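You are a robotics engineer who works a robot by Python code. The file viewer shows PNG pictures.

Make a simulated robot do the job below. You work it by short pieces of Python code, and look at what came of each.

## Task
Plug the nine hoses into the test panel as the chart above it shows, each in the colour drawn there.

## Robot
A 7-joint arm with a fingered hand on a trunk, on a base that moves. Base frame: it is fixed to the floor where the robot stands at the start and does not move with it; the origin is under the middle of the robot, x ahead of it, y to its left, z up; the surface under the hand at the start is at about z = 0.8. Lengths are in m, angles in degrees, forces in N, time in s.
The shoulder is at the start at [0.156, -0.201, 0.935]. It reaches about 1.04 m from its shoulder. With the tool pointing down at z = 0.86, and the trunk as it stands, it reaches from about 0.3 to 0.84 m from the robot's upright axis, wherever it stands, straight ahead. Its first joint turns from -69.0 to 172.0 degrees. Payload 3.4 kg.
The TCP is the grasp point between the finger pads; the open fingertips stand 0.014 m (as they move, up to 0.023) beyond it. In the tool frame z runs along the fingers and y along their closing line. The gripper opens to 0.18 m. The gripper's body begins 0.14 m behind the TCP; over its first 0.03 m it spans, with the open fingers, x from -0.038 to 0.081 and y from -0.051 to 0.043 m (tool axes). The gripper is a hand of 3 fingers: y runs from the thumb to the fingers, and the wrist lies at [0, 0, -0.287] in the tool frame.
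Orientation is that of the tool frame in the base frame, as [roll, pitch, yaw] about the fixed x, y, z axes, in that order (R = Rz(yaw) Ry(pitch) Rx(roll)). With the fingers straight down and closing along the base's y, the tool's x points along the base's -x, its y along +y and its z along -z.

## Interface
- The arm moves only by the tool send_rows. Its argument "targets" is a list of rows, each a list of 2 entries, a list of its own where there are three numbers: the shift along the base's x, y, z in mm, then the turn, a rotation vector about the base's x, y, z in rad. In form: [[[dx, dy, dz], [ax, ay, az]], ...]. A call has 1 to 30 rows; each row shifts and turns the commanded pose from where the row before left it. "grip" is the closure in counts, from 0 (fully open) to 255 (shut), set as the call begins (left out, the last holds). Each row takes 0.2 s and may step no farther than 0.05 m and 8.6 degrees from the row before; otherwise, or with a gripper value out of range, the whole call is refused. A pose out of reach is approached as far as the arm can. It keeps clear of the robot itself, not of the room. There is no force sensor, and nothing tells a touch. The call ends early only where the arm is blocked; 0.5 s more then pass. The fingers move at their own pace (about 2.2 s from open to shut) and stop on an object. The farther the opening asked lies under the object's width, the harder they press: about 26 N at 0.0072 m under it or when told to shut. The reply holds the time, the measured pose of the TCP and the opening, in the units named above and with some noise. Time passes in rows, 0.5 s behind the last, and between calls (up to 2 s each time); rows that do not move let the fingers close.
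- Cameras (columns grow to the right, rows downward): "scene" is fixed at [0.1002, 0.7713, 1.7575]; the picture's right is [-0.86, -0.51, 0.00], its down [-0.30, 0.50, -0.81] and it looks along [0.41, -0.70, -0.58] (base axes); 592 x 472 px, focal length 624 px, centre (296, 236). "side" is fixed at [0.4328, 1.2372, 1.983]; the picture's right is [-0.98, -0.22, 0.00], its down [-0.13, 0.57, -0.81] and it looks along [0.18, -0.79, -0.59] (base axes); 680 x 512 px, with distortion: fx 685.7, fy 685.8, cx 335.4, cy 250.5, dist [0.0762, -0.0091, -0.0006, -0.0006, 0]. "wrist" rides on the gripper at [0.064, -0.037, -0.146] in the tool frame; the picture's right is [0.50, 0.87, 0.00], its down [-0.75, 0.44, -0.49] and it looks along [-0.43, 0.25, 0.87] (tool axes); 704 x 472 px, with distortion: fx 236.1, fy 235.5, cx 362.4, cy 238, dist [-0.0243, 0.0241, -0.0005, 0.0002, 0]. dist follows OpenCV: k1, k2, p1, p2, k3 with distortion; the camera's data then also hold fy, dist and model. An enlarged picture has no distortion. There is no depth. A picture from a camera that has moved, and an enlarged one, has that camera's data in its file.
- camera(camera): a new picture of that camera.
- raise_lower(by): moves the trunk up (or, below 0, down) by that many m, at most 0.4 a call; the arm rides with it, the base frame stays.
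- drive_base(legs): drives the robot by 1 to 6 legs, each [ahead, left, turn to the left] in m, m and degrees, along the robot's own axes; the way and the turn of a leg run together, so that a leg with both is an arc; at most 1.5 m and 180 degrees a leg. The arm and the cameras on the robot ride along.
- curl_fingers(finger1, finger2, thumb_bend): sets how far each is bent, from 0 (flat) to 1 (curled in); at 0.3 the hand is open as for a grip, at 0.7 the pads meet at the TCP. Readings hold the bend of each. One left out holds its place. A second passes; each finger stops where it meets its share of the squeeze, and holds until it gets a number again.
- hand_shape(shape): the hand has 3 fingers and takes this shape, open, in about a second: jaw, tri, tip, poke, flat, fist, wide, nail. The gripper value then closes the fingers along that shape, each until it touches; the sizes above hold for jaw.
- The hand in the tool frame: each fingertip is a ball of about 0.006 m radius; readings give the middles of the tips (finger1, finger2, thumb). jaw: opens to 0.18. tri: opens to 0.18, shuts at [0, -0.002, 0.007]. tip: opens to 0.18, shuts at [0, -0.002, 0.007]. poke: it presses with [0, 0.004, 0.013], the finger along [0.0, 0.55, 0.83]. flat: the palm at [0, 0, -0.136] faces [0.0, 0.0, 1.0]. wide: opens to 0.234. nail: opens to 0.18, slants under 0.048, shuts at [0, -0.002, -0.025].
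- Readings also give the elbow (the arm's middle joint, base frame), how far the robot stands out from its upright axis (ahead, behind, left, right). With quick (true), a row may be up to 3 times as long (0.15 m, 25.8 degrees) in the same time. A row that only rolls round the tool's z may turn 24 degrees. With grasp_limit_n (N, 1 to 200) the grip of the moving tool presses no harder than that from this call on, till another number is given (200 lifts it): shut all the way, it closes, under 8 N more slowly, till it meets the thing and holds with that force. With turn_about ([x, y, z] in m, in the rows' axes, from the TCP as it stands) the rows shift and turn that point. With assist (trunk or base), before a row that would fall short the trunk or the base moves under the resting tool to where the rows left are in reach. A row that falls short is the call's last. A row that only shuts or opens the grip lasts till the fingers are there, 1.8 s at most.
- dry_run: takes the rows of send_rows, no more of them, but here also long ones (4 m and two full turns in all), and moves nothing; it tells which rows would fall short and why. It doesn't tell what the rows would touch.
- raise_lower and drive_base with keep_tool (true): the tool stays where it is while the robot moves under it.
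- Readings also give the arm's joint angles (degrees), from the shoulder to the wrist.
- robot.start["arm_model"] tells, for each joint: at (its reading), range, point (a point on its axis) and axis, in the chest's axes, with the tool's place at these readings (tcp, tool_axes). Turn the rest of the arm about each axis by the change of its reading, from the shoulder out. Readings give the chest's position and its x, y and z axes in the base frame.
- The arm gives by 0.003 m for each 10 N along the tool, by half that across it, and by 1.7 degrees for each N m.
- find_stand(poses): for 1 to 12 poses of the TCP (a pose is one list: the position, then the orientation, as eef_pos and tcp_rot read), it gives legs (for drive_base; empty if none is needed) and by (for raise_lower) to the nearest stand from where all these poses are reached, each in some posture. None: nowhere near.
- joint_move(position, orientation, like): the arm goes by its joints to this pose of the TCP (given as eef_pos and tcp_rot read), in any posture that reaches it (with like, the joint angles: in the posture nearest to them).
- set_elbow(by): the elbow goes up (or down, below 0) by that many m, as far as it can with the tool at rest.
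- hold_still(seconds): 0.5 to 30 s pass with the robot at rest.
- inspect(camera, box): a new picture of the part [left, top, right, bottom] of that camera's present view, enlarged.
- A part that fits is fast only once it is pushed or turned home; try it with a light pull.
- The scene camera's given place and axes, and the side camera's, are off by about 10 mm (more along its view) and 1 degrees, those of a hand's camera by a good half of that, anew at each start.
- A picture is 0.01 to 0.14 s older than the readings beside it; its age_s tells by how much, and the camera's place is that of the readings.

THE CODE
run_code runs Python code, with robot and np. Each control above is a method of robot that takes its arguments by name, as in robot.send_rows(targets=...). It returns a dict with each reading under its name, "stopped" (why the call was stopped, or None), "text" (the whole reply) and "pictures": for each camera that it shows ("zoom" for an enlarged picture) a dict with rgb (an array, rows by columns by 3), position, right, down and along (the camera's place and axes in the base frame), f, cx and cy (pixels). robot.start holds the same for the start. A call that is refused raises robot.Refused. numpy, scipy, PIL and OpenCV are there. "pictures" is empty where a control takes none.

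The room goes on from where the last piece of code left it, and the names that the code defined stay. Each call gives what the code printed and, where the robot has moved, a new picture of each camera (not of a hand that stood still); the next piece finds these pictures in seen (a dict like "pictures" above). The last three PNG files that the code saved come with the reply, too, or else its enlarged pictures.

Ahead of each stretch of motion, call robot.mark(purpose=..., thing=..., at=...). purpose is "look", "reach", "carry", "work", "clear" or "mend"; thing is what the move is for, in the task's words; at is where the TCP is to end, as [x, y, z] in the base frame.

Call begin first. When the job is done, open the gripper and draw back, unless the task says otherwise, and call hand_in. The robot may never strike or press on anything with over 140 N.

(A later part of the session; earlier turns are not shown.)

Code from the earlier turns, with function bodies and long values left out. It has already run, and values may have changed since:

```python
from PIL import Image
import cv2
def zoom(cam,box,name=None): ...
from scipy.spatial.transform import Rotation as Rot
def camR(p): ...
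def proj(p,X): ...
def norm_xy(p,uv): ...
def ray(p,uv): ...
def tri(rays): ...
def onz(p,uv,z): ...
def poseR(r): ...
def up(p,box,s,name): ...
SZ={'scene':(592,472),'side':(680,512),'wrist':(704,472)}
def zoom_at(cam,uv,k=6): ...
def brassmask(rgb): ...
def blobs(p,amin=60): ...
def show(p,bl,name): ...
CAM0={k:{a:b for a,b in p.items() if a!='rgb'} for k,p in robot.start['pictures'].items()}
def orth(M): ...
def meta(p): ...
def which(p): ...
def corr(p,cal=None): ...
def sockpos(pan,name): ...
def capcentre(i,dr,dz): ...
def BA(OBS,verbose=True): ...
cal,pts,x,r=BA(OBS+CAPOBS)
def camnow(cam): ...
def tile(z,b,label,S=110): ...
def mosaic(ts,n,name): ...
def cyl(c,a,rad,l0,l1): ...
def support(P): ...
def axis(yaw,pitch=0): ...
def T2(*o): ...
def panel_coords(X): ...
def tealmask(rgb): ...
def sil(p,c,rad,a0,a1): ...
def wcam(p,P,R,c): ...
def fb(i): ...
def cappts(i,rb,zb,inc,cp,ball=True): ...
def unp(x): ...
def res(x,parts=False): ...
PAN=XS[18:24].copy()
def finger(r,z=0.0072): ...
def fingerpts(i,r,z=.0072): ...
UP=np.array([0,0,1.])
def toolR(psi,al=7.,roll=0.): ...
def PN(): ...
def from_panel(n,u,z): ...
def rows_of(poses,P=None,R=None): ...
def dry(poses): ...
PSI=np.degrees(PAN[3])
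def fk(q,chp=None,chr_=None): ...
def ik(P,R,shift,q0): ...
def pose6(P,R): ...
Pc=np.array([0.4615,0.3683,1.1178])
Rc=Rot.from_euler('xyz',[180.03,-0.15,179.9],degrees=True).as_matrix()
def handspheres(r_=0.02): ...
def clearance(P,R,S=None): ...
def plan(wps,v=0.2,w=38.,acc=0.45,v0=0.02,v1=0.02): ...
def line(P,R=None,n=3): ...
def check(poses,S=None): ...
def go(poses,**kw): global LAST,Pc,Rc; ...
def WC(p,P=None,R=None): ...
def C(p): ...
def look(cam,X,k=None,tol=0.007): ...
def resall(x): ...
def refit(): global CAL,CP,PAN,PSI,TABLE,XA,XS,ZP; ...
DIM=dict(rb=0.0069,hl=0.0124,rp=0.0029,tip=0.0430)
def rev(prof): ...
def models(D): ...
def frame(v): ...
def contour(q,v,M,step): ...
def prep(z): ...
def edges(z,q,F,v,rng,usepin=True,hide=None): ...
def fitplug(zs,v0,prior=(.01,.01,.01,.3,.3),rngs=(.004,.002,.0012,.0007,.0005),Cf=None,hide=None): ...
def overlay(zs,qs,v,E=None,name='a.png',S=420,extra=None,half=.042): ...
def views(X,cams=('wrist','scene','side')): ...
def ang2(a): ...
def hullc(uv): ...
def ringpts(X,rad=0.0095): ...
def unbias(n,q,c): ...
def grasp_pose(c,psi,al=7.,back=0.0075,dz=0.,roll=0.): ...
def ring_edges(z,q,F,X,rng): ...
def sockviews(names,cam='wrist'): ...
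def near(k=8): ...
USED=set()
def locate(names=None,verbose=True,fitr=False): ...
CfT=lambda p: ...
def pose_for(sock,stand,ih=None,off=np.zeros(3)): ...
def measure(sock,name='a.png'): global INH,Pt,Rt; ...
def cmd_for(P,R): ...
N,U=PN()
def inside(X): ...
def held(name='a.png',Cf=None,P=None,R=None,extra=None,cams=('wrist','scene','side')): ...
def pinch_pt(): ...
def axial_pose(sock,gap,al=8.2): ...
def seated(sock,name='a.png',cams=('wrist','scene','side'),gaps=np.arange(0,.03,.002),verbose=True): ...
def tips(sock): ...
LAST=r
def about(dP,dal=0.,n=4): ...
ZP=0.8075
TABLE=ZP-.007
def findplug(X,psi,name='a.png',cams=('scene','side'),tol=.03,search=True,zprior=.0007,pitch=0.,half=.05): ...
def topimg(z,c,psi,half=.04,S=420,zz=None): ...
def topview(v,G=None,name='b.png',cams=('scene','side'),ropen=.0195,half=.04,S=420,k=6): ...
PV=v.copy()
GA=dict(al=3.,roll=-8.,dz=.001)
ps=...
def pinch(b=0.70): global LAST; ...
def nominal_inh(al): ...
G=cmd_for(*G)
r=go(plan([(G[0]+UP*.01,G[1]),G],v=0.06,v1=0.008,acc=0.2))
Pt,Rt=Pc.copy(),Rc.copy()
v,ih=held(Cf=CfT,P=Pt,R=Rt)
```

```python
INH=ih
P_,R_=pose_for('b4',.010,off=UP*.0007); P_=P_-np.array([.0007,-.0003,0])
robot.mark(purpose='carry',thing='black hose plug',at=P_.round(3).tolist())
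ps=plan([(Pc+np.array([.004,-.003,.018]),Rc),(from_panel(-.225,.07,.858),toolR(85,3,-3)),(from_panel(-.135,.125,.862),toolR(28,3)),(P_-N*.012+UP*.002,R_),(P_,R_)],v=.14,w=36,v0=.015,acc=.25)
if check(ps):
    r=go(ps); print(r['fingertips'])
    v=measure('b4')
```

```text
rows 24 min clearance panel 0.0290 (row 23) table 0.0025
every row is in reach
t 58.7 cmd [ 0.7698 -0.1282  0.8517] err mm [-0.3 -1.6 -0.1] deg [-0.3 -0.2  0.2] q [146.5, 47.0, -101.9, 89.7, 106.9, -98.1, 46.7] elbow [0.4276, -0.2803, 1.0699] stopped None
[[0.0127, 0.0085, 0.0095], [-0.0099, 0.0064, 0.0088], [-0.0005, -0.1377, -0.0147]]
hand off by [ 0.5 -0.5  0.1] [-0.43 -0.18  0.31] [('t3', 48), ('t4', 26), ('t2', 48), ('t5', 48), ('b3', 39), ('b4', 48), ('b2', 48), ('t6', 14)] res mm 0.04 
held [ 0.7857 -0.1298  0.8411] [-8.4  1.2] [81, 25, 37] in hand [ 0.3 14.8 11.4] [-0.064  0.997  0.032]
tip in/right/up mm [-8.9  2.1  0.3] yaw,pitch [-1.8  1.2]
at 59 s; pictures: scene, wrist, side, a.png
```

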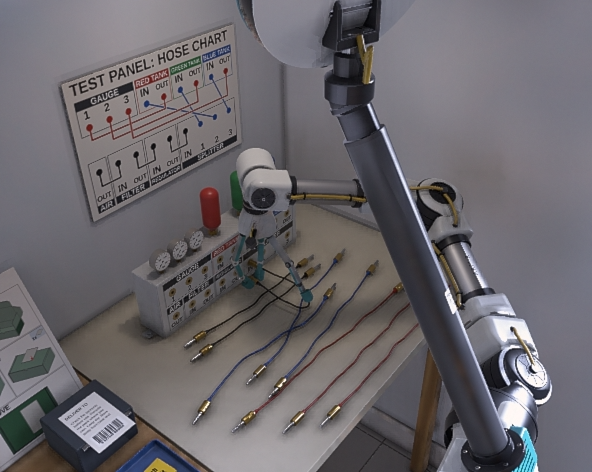

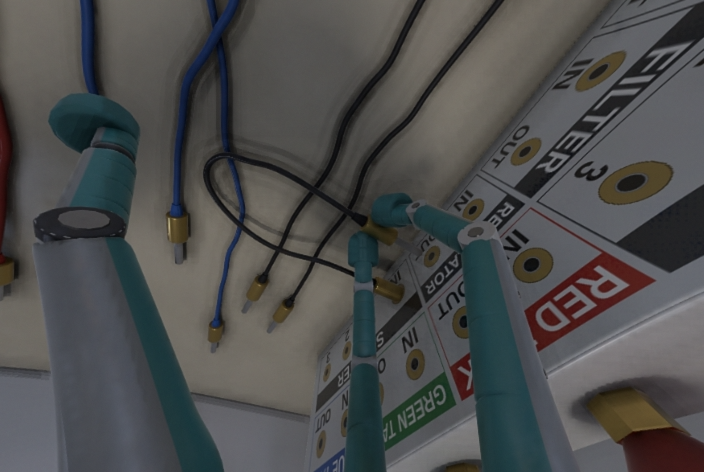

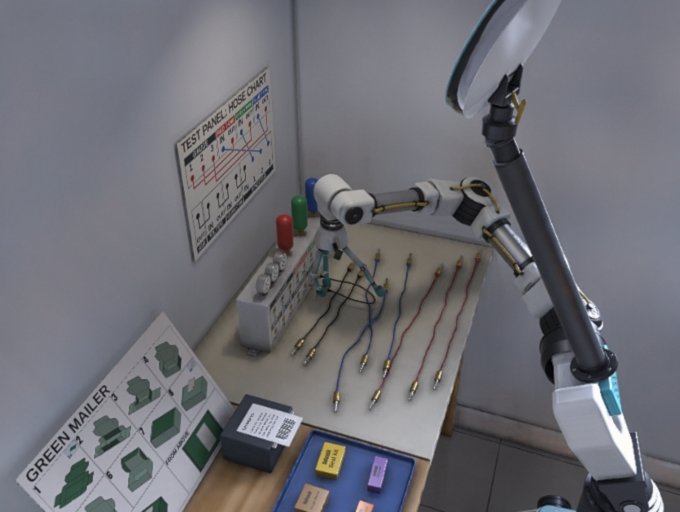

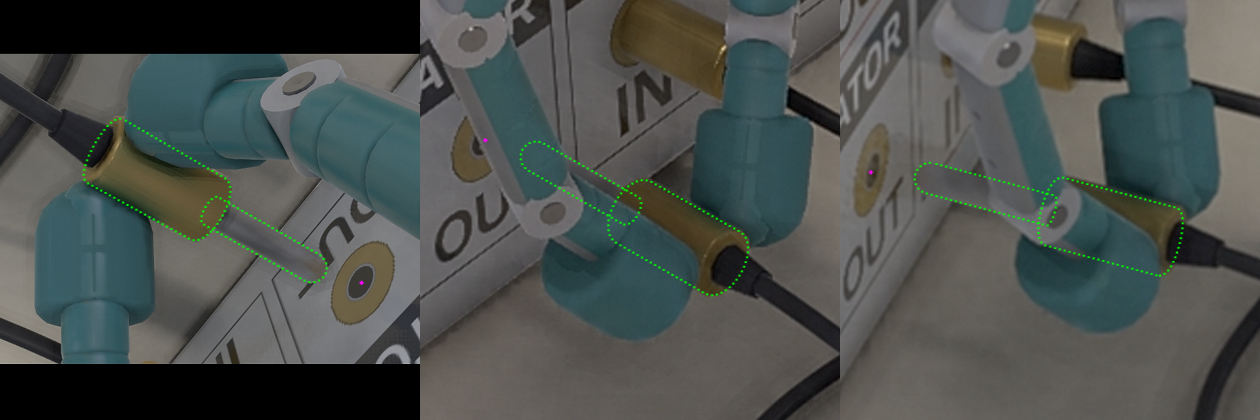

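```python
AIM=np.array([0,-.0002,.0007])   # in, right, up: where a seated plug's axis is measured
def enter(sock,v,depth=.0065,turn=.5):
    "from the measured pose v: tip onto the hole, then in, the pinch coming onto the axis"
    N,U=PN(); X=sockpos(PAN,sock)+U*AIM[1]+UP*AIM[2]; a=axis(v[3],v[4]); tip=v[:3]+a*DIM['tip']; st=(X-tip)@N
    w=Rot.from_rotvec(np.cross(a,N)*turn).as_matrix(); a1=w@a; R1=w@Rc
    tl=(tip-Pt)@Rc   # tip in the commanded tool axes
    def at(target,R): return (target-R@tl-(Pt-Pc),R)
    s1=min(st,.003); lat=np.linalg.norm(X-N*st-tip); A=at(X-N*s1,R1)
    ps=line(*A,n=max(2,int(np.ceil(lat/.002))))
    side=(a1-N*(a1@N))*.048   # what the pinch has to move to get onto the axis
    ps+=[(A[0]+N*(s1+.001),R1),(A[0]+N*(s1+.004)+side*.3,R1),(A[0]+N*(s1+depth)+side*.85,R1)]
    return ps
robot.mark(purpose='work',thing='black hose plug',at=(Pc+N*.038).round(3).tolist())
r=go(enter('b4',v),grasp_limit_n=200); print(r['fingertips'])
v=measure('b4'); T=tips('b4')
```

```text
t 60.1 cmd [ 0.7853 -0.1293  0.8531] err mm [ 0.4 -0.3  1.6] deg [-0.2  0.1 -0.2] q [145.3, 44.5, -101.4, 84.5, 106.9, -98.8, 43.6] elbow [0.4402, -0.2697, 1.0732] stopped None
[[0.0127, 0.0085, 0.0095], [-0.0099, 0.0064, 0.0088], [-0.0005, -0.1377, -0.0147]]
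hand off by [ 0.7 -0.6  0.1] [-0.26 -0.03 -0.02] [('t3', 26), ('t4', 48), ('t2', 48), ('t5', 48), ('b3', 43), ('b4', 43), ('b2', 48)] res mm 0.04 
held [ 0.8012 -0.1303  0.8426] [-7.1 -0.1] [62, 17, 25] in hand [ 0.7 14.7 11.2] [-0.05   0.998  0.039]
tip in/right/up mm [ 6.5 -0.2  0.9] yaw,pitch [-0.4 -0.1]
tips from the socket [[-42.5, -12.2, 2.3], [-43.7, 10.4, 3.0]]
at 60 s; pictures: scene, wrist, side, a.png
```

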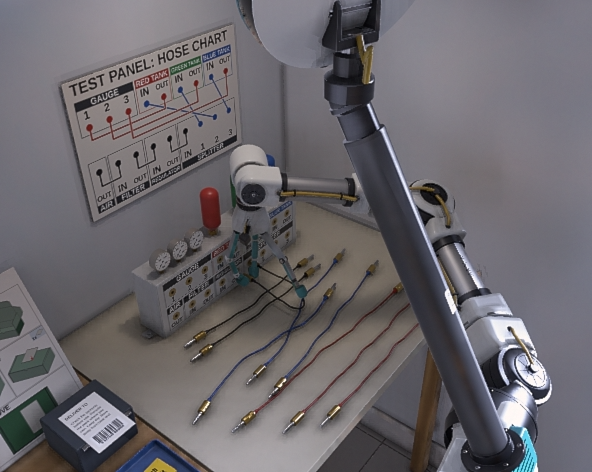

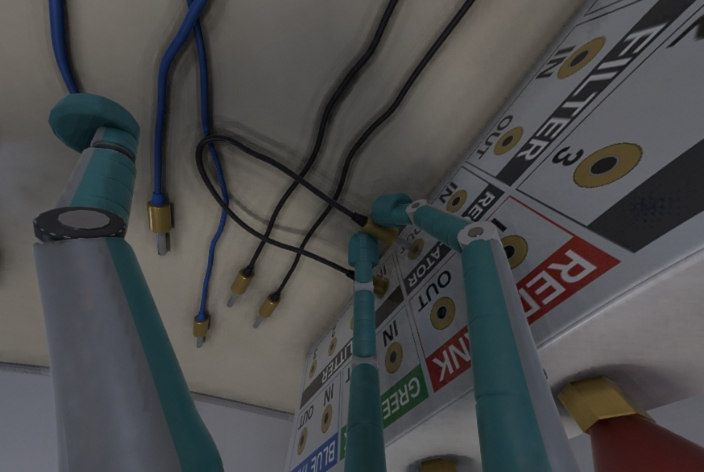

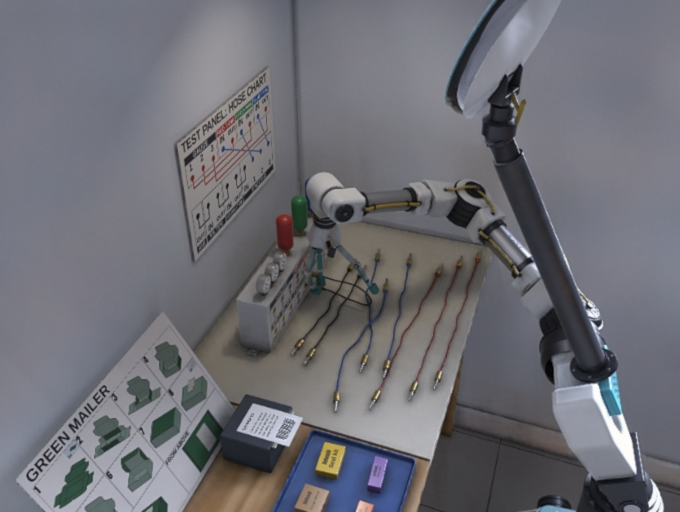

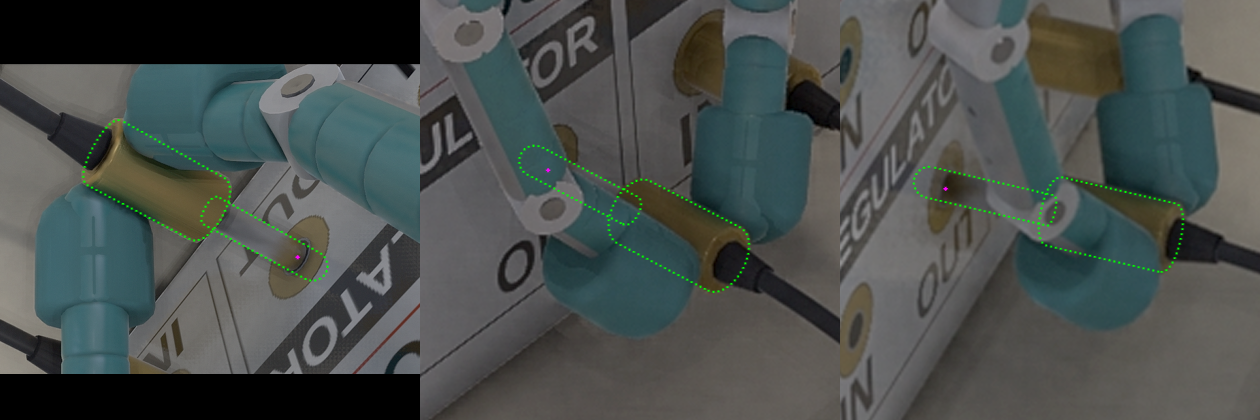

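```python
def tilt(): return np.degrees(np.arcsin(Rc[2,1]))
def press(sock,gap,al=12.,over=.011,dz=0.,du=0.):
    N,U=PN(); pinch(); d=gap+over
    r=go(about(N*d+UP*dz+U*du,max(0,al-tilt()),int(np.ceil(d/.004)))); print(r['fingertips'][:2])
def state(sock,name='a.png'):
    global Pt,Rt
    Pt,Rt=locate(); v,gap=seated(sock,name); T=tips(sock); return v,gap,T
press('b4',.0228,dz=-.001)
v,gap,T=state('b4')
```

```text
tips [[10.9, 3.3, 8.7], [-9.2, 1.7, 7.2]] apart 20.2 None
t 63.5 cmd [ 0.8176 -0.1331  0.8515] err mm [-2.7  2.5  4.7] deg [-0.1 -0.  -0. ] q [146.3, 47.0, -103.1, 89.8, 100.2, -90.4, 45.6] elbow [0.4282, -0.2841, 1.0657] stopped None
[[0.0098, 0.0045, 0.0089], [-0.0102, 0.0053, 0.0084]]
hand off by [-2.5  1.1  4.1] [-0.22 -0.06 -0.01] [('t3', 19), ('t4', 48), ('t2', 48), ('b3', 48), ('b4', 14), ('b2', 48), ('t6', 48)] res mm 0.04 
b4 gap mm 11.4 (coarse 12) axis at the face right/up [-0.2  0.2] yaw,pitch [-0.9 -0.1] [53, 30, 26]
tips from the socket [[-15.9, -10.5, 6.1], [-14.4, 9.4, 6.9]]
at 64 s; pictures: scene, wrist, side, a.png
```

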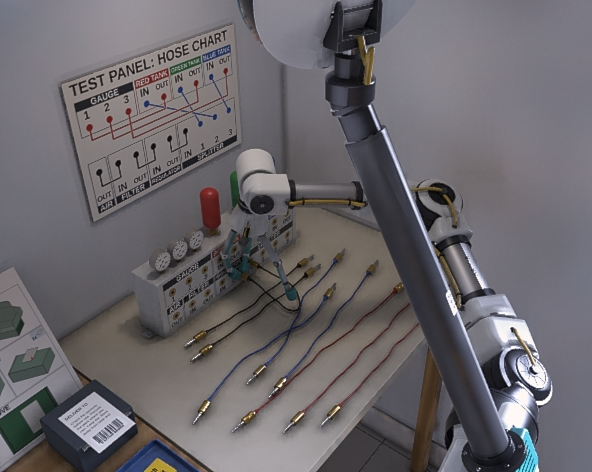

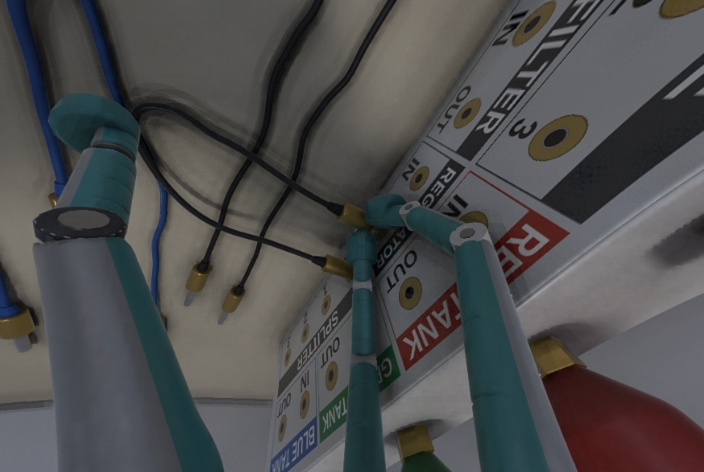

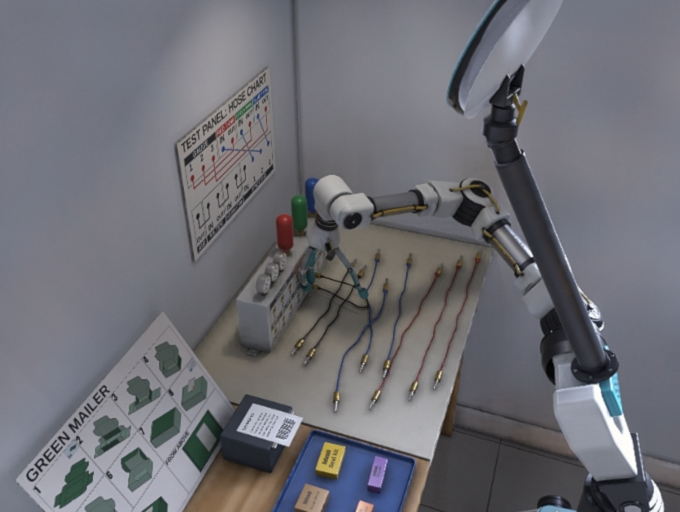

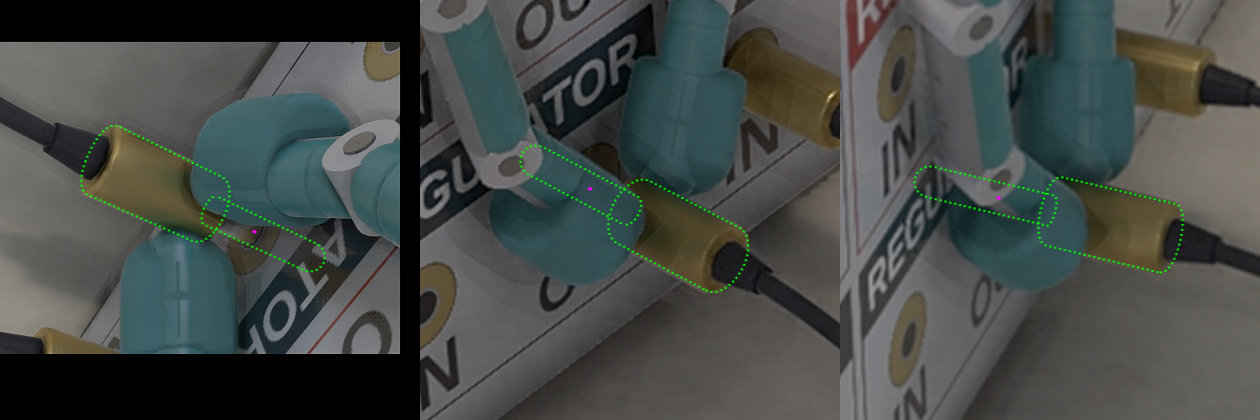

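```python
def opened(b=0.645):
    global LAST
    LAST=robot.curl_fingers(finger1=b,finger2=b); return LAST
def behind(sock,gap,al,back=.0055,dz=.0003):
    "commanded pose from which the tips close on the boot, just behind the shoulder"
    N,U=PN(); R=toolR(PSI,al); return sockpos(PAN,sock)-N*(gap+.026+back)+UP*dz-R@np.array([0,.0045,.0085])-HB,R
HB=np.array([.0007,-.0003,0])   # true minus commanded, unloaded
B=behind('b4',gap,9.)
robot.mark(purpose='mend',thing='black hose plug',at=B[0].round(3).tolist())
opened(); print(LAST['fingertips'])
r=go(plan([(Pc-N*.012+UP*.001,Rc),B],v=.06,acc=.2),grasp_limit_n=14)
pinch(.70); v,gap,T=state('b4')
```

```text
[[0.0234, 0.0119, 0.0103], [-0.0186, 0.007, 0.0087], [-0.0005, -0.1377, -0.0147]]
t 65.8 cmd [ 0.7877 -0.1291  0.8497] err mm [ 0.5 -0.9  1.2] deg [-0.4 -0.1  0.2] q [146.9, 48.7, -102.5, 93.3, 102.3, -93.3, 49.7] elbow [0.4202, -0.2889, 1.0686] stopped None
tips [[7.9, 3.7, 7.8], [-6.6, 2.7, 7.8]] apart 14.5 None
hand off by [ 0.7 -0.7  0.4] [-0.4   0.04  0.2 ] [('t3', 36), ('t4', 44), ('t2', 48), ('b3', 48), ('t5', 48), ('b4', 43), ('b2', 48)] res mm 0.04 
b4 gap mm 10.9 (coarse 8) axis at the face right/up [-0.5  0.7] yaw,pitch [0.4 1.8] [50, 16, 20]
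tips from the socket [[-43.7, -7.5, 1.2], [-44.7, 7.0, 1.2]]
at 67 s; pictures: scene, wrist, side, a.png
```

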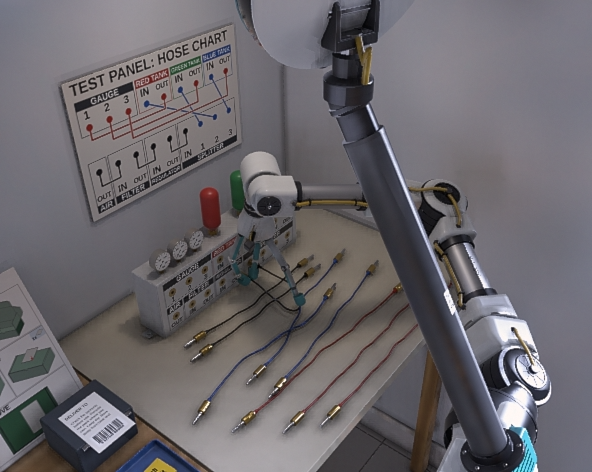

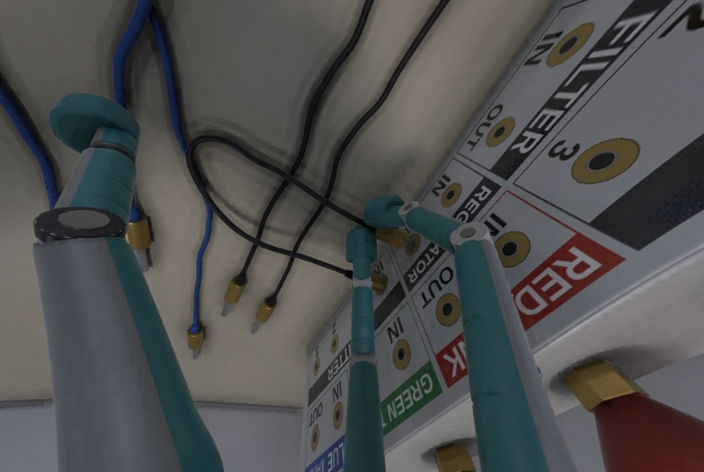

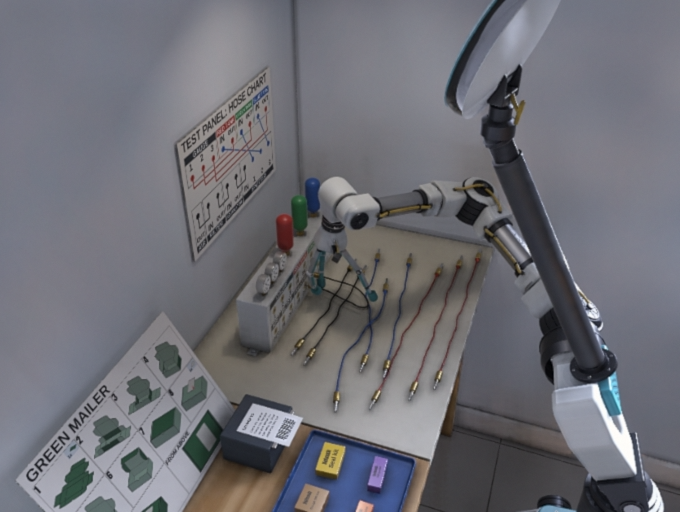

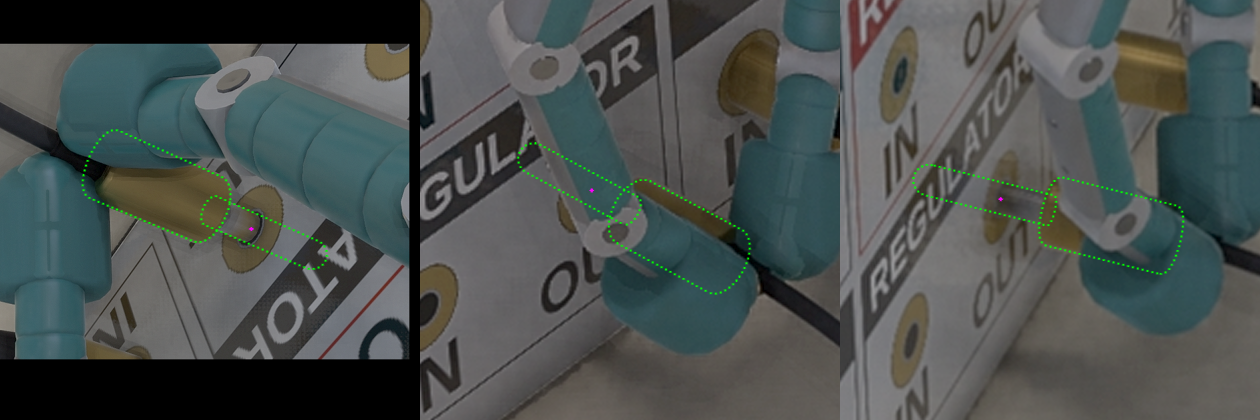

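```python
robot.mark(purpose='work',thing='black hose plug',at=(Pc+N*.022).round(3).tolist())
r=go(about(N*.022-UP*.0008,0,6)); print(r['fingertips'][:2])
v,gap,T=state('b4')
```

```text
t 69.7 cmd [ 0.8095 -0.1316  0.8489] err mm [0.6 0.4 1.2] deg [-0.4  0.   0.3] q [145.4, 46.1, -102.0, 88.1, 101.7, -93.2, 47.1] elbow [0.437, -0.2772, 1.0651] stopped None
[[0.0109, 0.0054, 0.0099], [-0.0116, 0.0058, 0.0095]]
hand off by [0.5 0.  0.5] [-0.34  0.1   0.3 ] [('t3', 19), ('t4', 48), ('t2', 48), ('b3', 48), ('t5', 19), ('b4', 20), ('b2', 48), ('t6', 48)] res mm 0.04 
b4 gap mm 7.4 (coarse 6) axis at the face right/up [-0.5  1.5] yaw,pitch [ 0.4 -0.2] [37, 17, 14]
tips from the socket [[-20.0, -11.2, -1.3], [-19.6, 11.3, -0.7]]
at 70 s; pictures: scene, wrist, side, a.png
```

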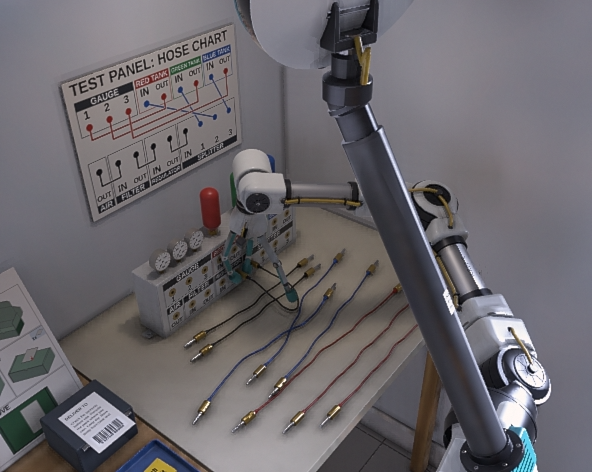

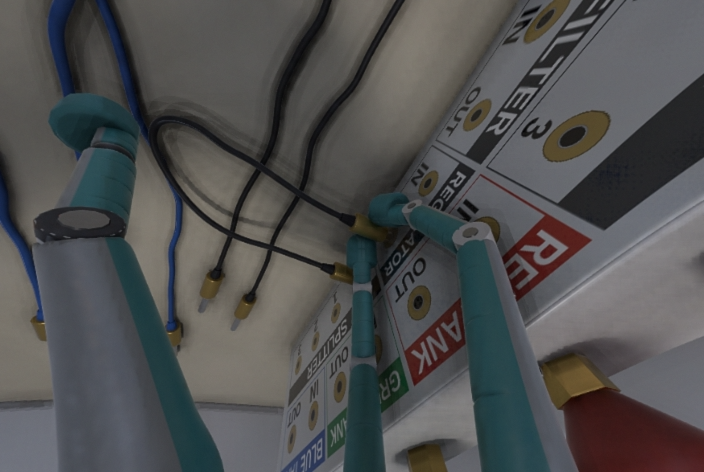

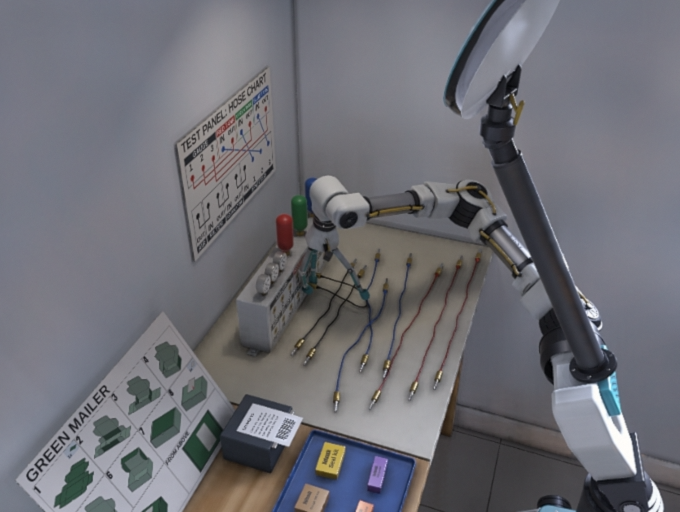

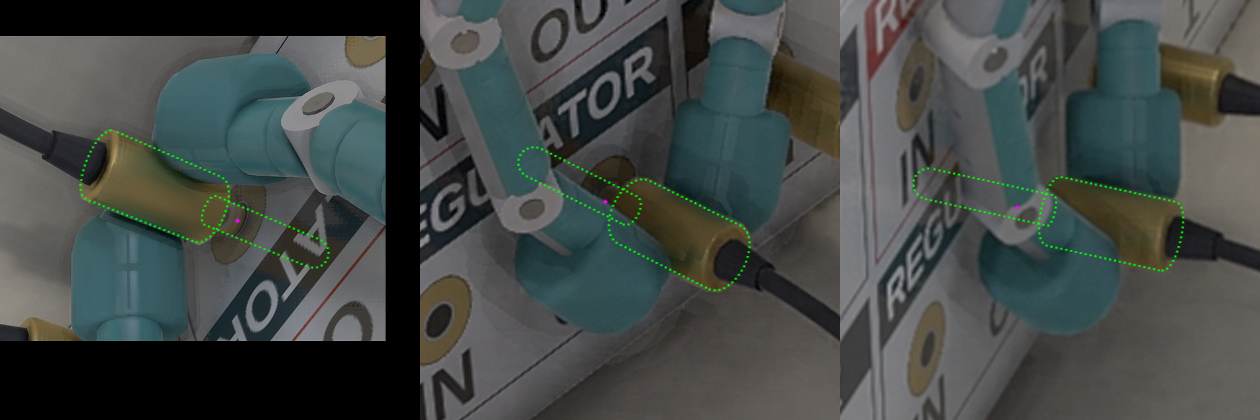

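```python
B=behind('b4',gap,9.,back=.005,dz=0.)
robot.mark(purpose='mend',thing='black hose plug',at=B[0].round(3).tolist())
opened(.65)
r=go(plan([B],v=.06,acc=.2),grasp_limit_n=200)
pinch(.71); v,gap,T=state('b4','b.png')
robot.mark(purpose='work',thing='black hose plug',at=(Pc+N*.016).round(3).tolist())
r=go(about(N*(gap+.009),0,5)); print(r['fingertips'][:2])
v,gap,T=state('b4')
```

```text
t 72.3 cmd [ 0.7921 -0.1296  0.8494] err mm [ 0.2 -1.   2.2] deg [-0.4 -0.1  0.2] q [146.7, 48.1, -102.9, 92.4, 102.3, -92.9, 49.2] elbow [0.421, -0.2864, 1.0663] stopped None
tips [[6.1, 1.6, 6.4], [-7.1, 1.5, 7.4]] apart 13.2 None
hand off by [ 0.8 -0.4  1.1] [-0.39 -0.06  0.2 ] [('t3', 30), ('t4', 48), ('t2', 48), ('b3', 48), ('t5', 48), ('b4', 36), ('b2', 48)] res mm 0.05 
b4 gap mm 7.0 (coarse 2) axis at the face right/up [-0.4  0.8] yaw,pitch [0.9 2. ] [42, 15, 17]
tips from the socket [[-41.5, -6.0, 2.7], [-41.4, 7.3, 1.8]]
t 74.9 cmd [ 0.808  -0.1314  0.8494] err mm [-5.5  0.1  2.3] deg [-0.3  0.5  0.2] q [145.5, 46.2, -102.5, 88.4, 102.3, -93.3, 47.2] elbow [0.4322, -0.279, 1.07] stopped None
[[0.006, -0.0008, 0.0061], [-0.0069, -0.0012, 0.0061]]
hand off by [-4.3  0.5  2. ] [-0.38  0.49  0.27] [('t3', 21), ('t4', 48), ('t2', 48), ('b3', 48), ('t5', 40), ('b4', 28), ('b2', 48), ('t6', 24)] res mm 0.04 
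b4 gap mm -0.0 (coarse 0) axis at the face right/up [-0.3  0.4] yaw,pitch [0.2 1. ] [20, 12, 3]
tips from the socket [[-33.1, -6.2, 3.5], [-33.4, 6.7, 3.5]]
at 75 s; pictures: scene, wrist, side, b.png, a.png
```

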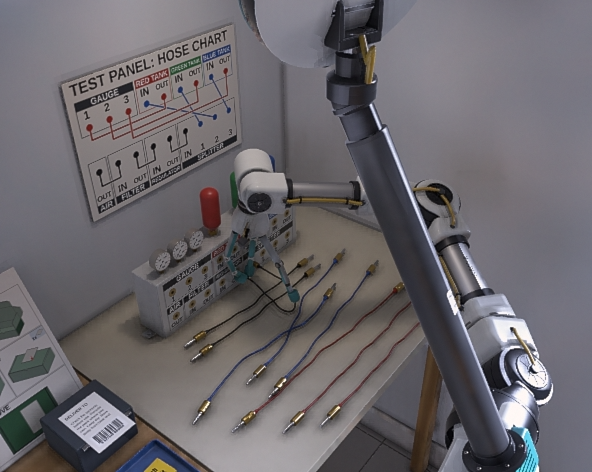

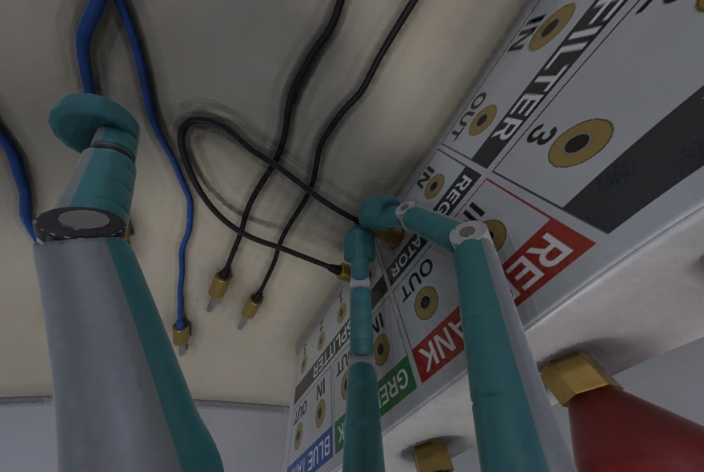

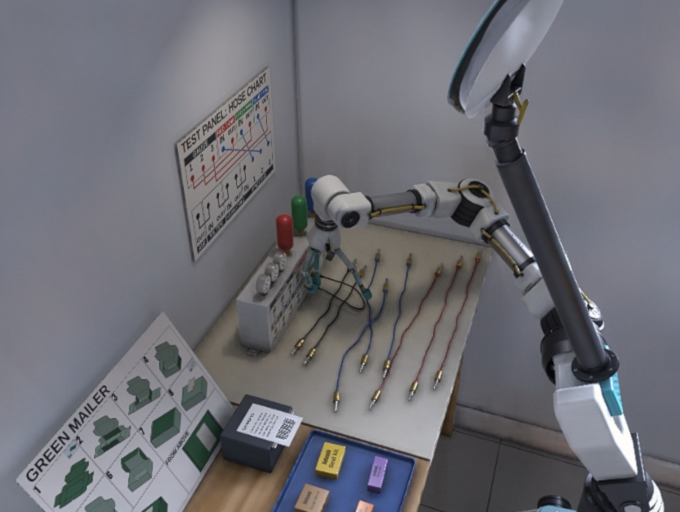

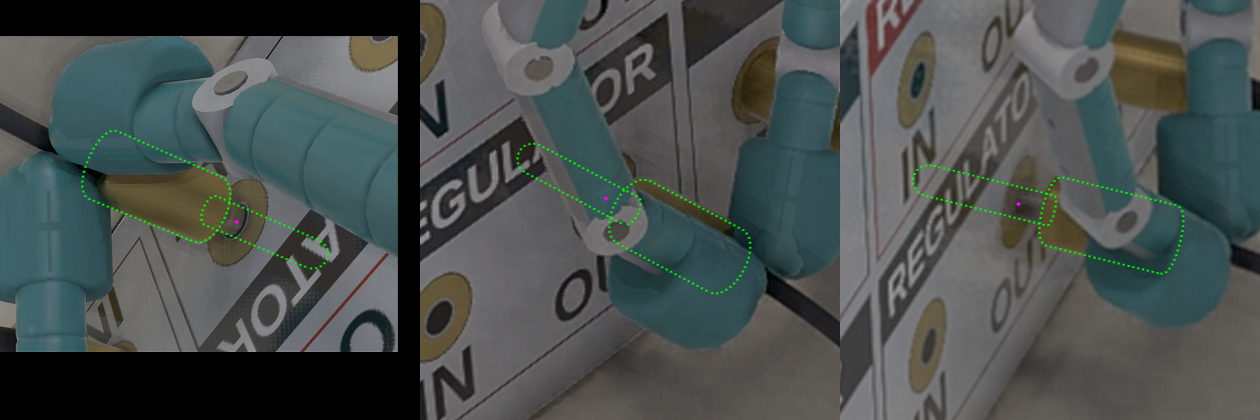

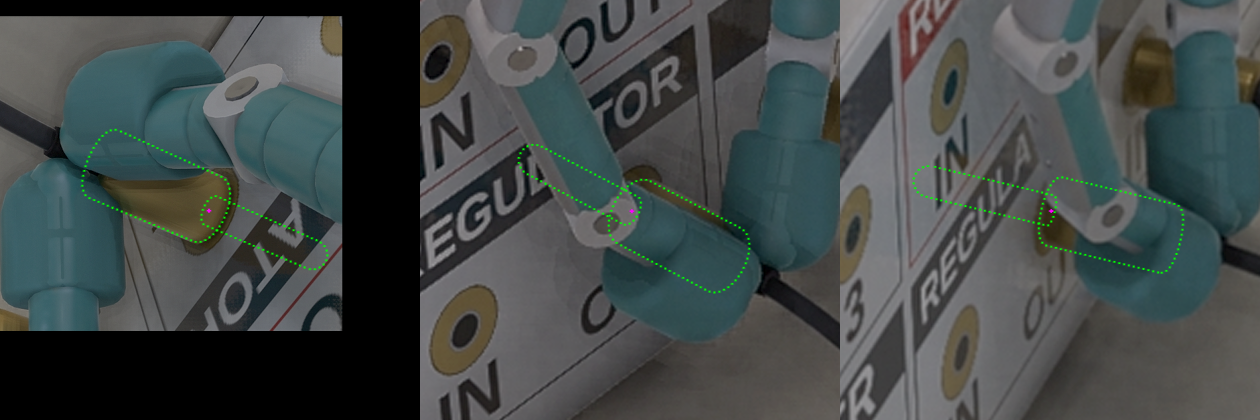

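```python
r=go(about(-N*.011,0,3)); print(r['fingertips'][:2])
v,gap,T=state('b4')
def mapview(name='b.png',n=(-.46,.03),u=(-.2,.58),S=1300,cams=('side','scene'),zz=None):
    "the table from above: panel at the top"
    N,U=PN(); ims=[]; s=S/(u[1]-u[0]); Hh=int((n[1]-n[0])*s); A,B=np.meshgrid(u[0]+np.arange(S)/s,n[1]-np.arange(Hh)/s)
    X=np.r_[PAN[:2],TABLE+.004]+A[...,None]*U+B[...,None]*N
    for cam in cams:
        uv=proj(corr(CAM0[cam]),X[::10,::10].reshape(-1,3)); W,H=SZ[cam]; lo=np.maximum(uv.min(0)-3,0); hi=np.minimum(uv.max(0)+3,[W,H]); im=np.zeros((Hh,S,3),np.uint8)
        for i in(0,1):
            for j in(0,1):
                w=(hi-lo)/2; l=lo+w*[i,j]; z=zoom(cam,[int(max(0,l[0]-3)),int(max(0,l[1]-3)),int(min(W,l[0]+w[0]+3)),int(min(H,l[1]+w[1]+3))])
                p=proj(corr(z),X.reshape(-1,3)).reshape(Hh,S,2).astype(np.float32); h,w2=z['rgb'].shape[:2]; m=(p[...,0]>1)&(p[...,0]<w2-2)&(p[...,1]>1)&(p[...,1]<h-2)
                im[m]=cv2.remap(z['rgb'],p[...,0],p[...,1],cv2.INTER_LINEAR)[m]
        im=np.clip(255*(im/255.)**.8,0,255).astype(np.uint8)
        for a in np.arange(np.ceil(u[0]*10)/10,u[1],.1):
            for b in np.arange(np.ceil(n[0]*10)/10,n[1],.1):
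                c=(int((a-u[0])*s),int((n[1]-b)*s)); cv2.drawMarker(im,c,(0,255,0),cv2.MARKER_CROSS,8,1); cv2.putText(im,'%.1f,%.1f'%(b,a),(c[0]+3,c[1]-3),0,.35,(0,255,0),1)
        ims.append(im)
    Image.fromarray(np.vstack(ims)).save(name)
mapview(n=(-.3,.02),u=(-.18,.52),S=1100)
```

```text
t 76.1 cmd [ 0.7971 -0.1302  0.8494] err mm [-1.9 -0.   1.9] deg [-0.4  0.2  0.2] q [146.0, 47.5, -102.3, 90.9, 102.1, -93.3, 48.5] elbow [0.4257, -0.2867, 1.0676] stopped None
[[0.0059, 0.0072, 0.008], [-0.0063, 0.0076, 0.0084]]
hand off by [-1.1 -0.   2.3] [-0.41  0.12  0.3 ] [('t3', 25), ('t4', 48), ('t2', 48), ('b3', 48), ('t5', 48), ('b4', 26), ('b2', 48)] res mm 0.05 
b4 gap mm 0.2 (coarse 0) axis at the face right/up [-0.6  0.9] yaw,pitch [0.6 1.8] [19, 12, 3]
tips from the socket [[-32.6, -5.9, 3.1], [-32.1, 6.3, 2.9]]
at 76 s; pictures: scene, wrist, side, a.png, b.png
```

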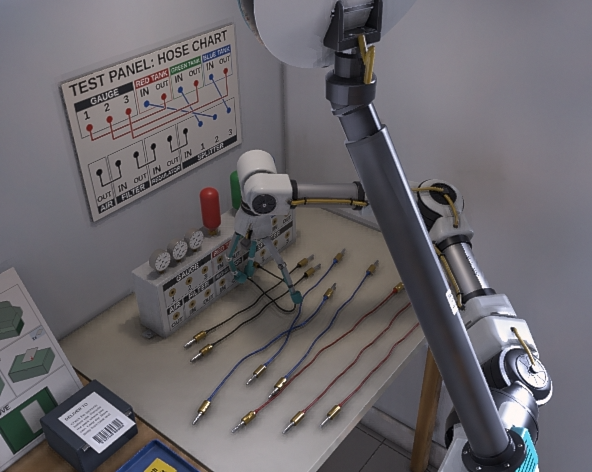

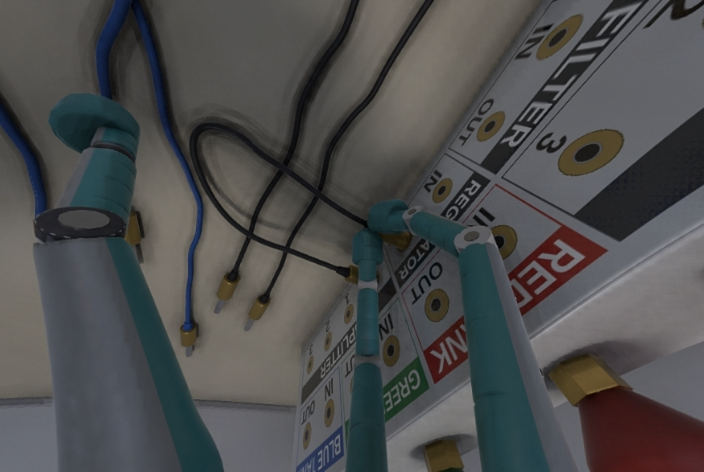

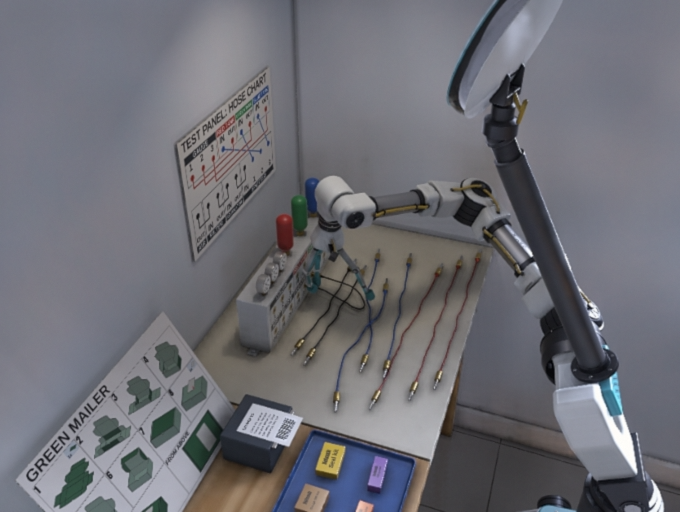

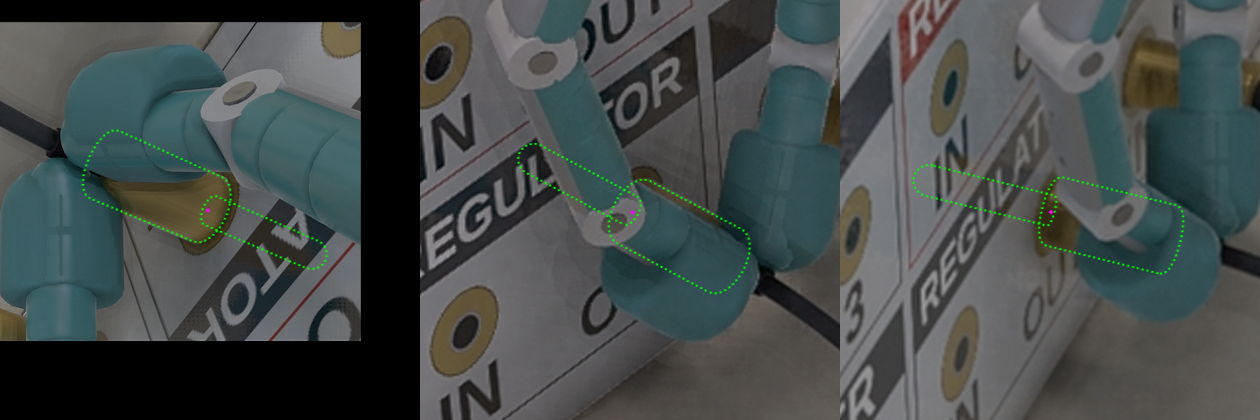

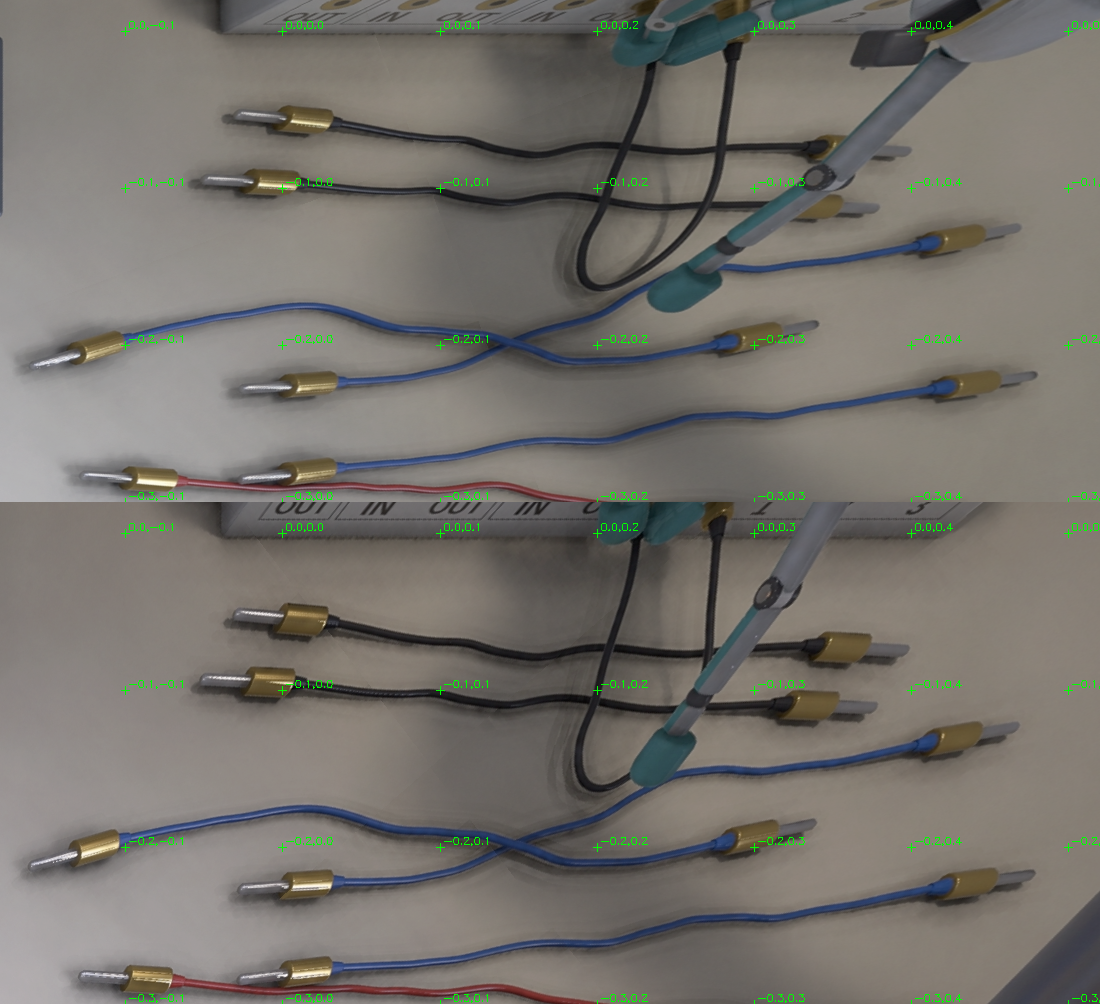

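```python
USED.add('b4')
v=findplug(pts['K2L'],80,search=False); PV=v.copy()
GA=dict(al=3.,roll=-6.,dz=.0004,back=.005)
G=grasp_pose(np.r_[v[:2],ZP],np.degrees(v[3]),**GA); G=(G[0]-HB,G[1])
HS=handspheres(.0205)
def down(G): return [(G[0]+UP*.024,G[1]),(G[0]+UP*.008,G[1]),G]
ps=plan([(Pc-N*.012+UP*.02,Rc),(from_panel(-.095,.12,.885),toolR(35,5,-3)),(G[0]+UP*.04-N*.01,G[1])]+down(G)[1:],w=42,v1=.008)
ok=check(ps); print([round(clearance(*p)[0],4) for p in ps])
```

```text
plug [0.8009 0.0542 0.8081] panel [-0.058  0.009] yaw,pitch [78.  -0.8] [106, 81]
rows 15 min clearance panel 0.0036 (row 13) table -0.0056
every row is in reach
[np.float64(0.0168), np.float64(0.0247), np.float64(0.0287), np.float64(0.0327), np.float64(0.0357), np.float64(0.0371), np.float64(0.0365), np.float64(0.0344), np.float64(0.0304), np.float64(0.0252), np.float64(0.0199), np.float64(0.0148), np.float64(0.0065), np.float64(0.0036), np.float64(0.0036)]
at 76 s; pictures: scene, wrist, side, a.png
```

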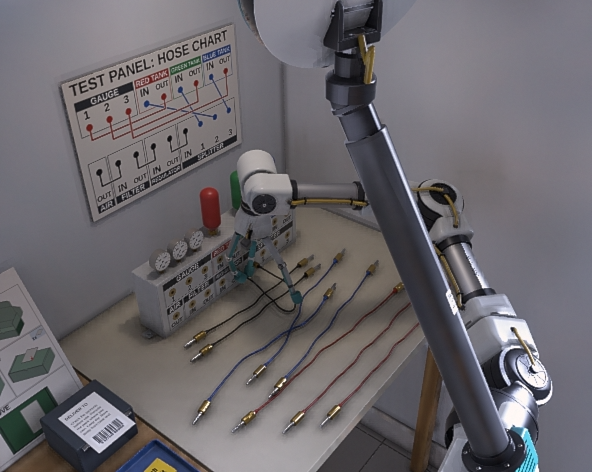

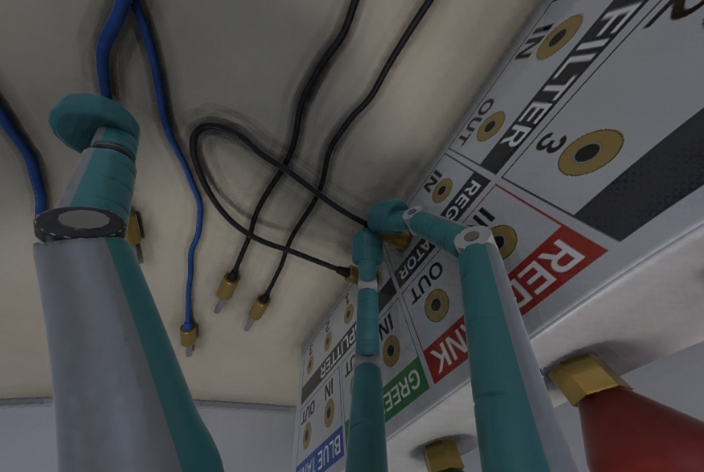

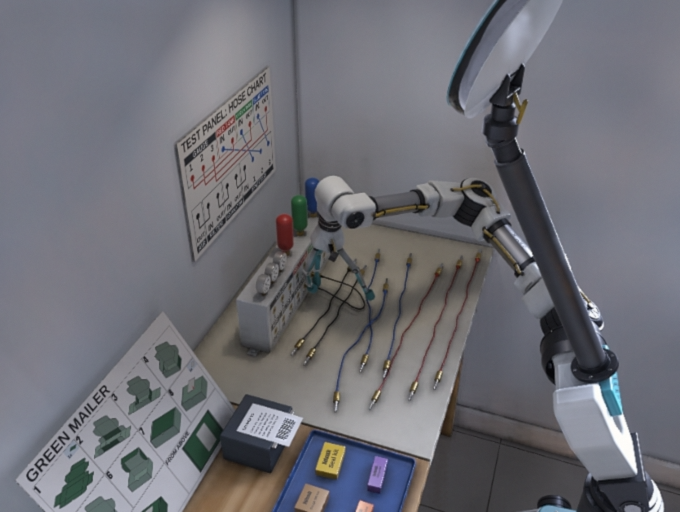

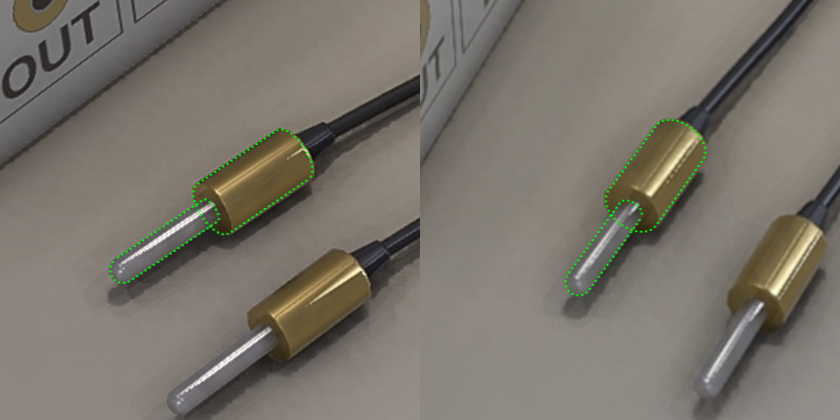

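```python
G=grasp_pose(np.r_[v[:2],ZP],79.5,**GA); G=(G[0]-HB,G[1])
def fetch(ps,thing,lim=14,b=.645,what=None):
    robot.mark(purpose='clear',thing=what or thing,at=ps[2][0].round(3).tolist())
    opened(b)
    robot.mark(purpose='reach',thing=thing,at=ps[-1][0].round(3).tolist())
    r=go(ps,grasp_limit_n=lim); print('open tips',r['fingertips'])
def grip(al,name='a.png'):
    global INH,Pt,Rt
    pinch(); INH=nominal_inh(al); Pt,Rt=Pc+HB,Rc.copy()
    v,INH=held(name,Cf=CfT,P=Pt,R=Rt); t=np.mean(LAST['fingertips'][:2],0); p=pinch_pt()
    print('pinch behind the middle %.1f mm, axis below the tips %.1f mm'%((INH[0]-p)@INH[1]*1000,(p-t)[2]*1000)); return v
ps=plan([(Pc-N*.012+UP*.02,Rc),(from_panel(-.095,.11,.885),toolR(42,5,-3))]+down(G),w=42,v1=.008)
if check(ps):
    fetch(ps,'black hose plug')
    seated('b4','b.png',cams=('wrist','scene','side'))
    v=grip(3)
```

```text
rows 15 min clearance panel 0.0036 (row 11) table -0.0056
every row is in reach
t 80.8 cmd [0.7972 0.0422 0.8157] err mm [-1.3 -0.7  0.3] deg [ 0.2 -0.3 -0.1] q [138.0, 34.3, -94.5, 92.5, 102.4, -91.1, -21.4] elbow [0.4876, -0.2138, 1.0498] stopped None
open tips [[0.017, 0.0103, 0.0073], [-0.018, 0.0101, 0.0065], [-0.0005, -0.1377, -0.0147]]
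b4 gap mm -4.9 (coarse 0) axis at the face right/up [2.4 0.2] yaw,pitch [-0.4  0.2] [0, 19, 0]
tips [[15.2, 5.8, 10.2], [-7.7, 3.9, 8.1]] apart 23.1 None
held [0.798  0.0519 0.8072] [72.1  1. ] [63, 68, 54] in hand [2.6 9.5 8.8] [-0.13   0.99   0.047]
pinch behind the middle 4.7 mm, axis below the tips -0.6 mm
at 82 s; pictures: scene, wrist, side, b.png, a.png
```

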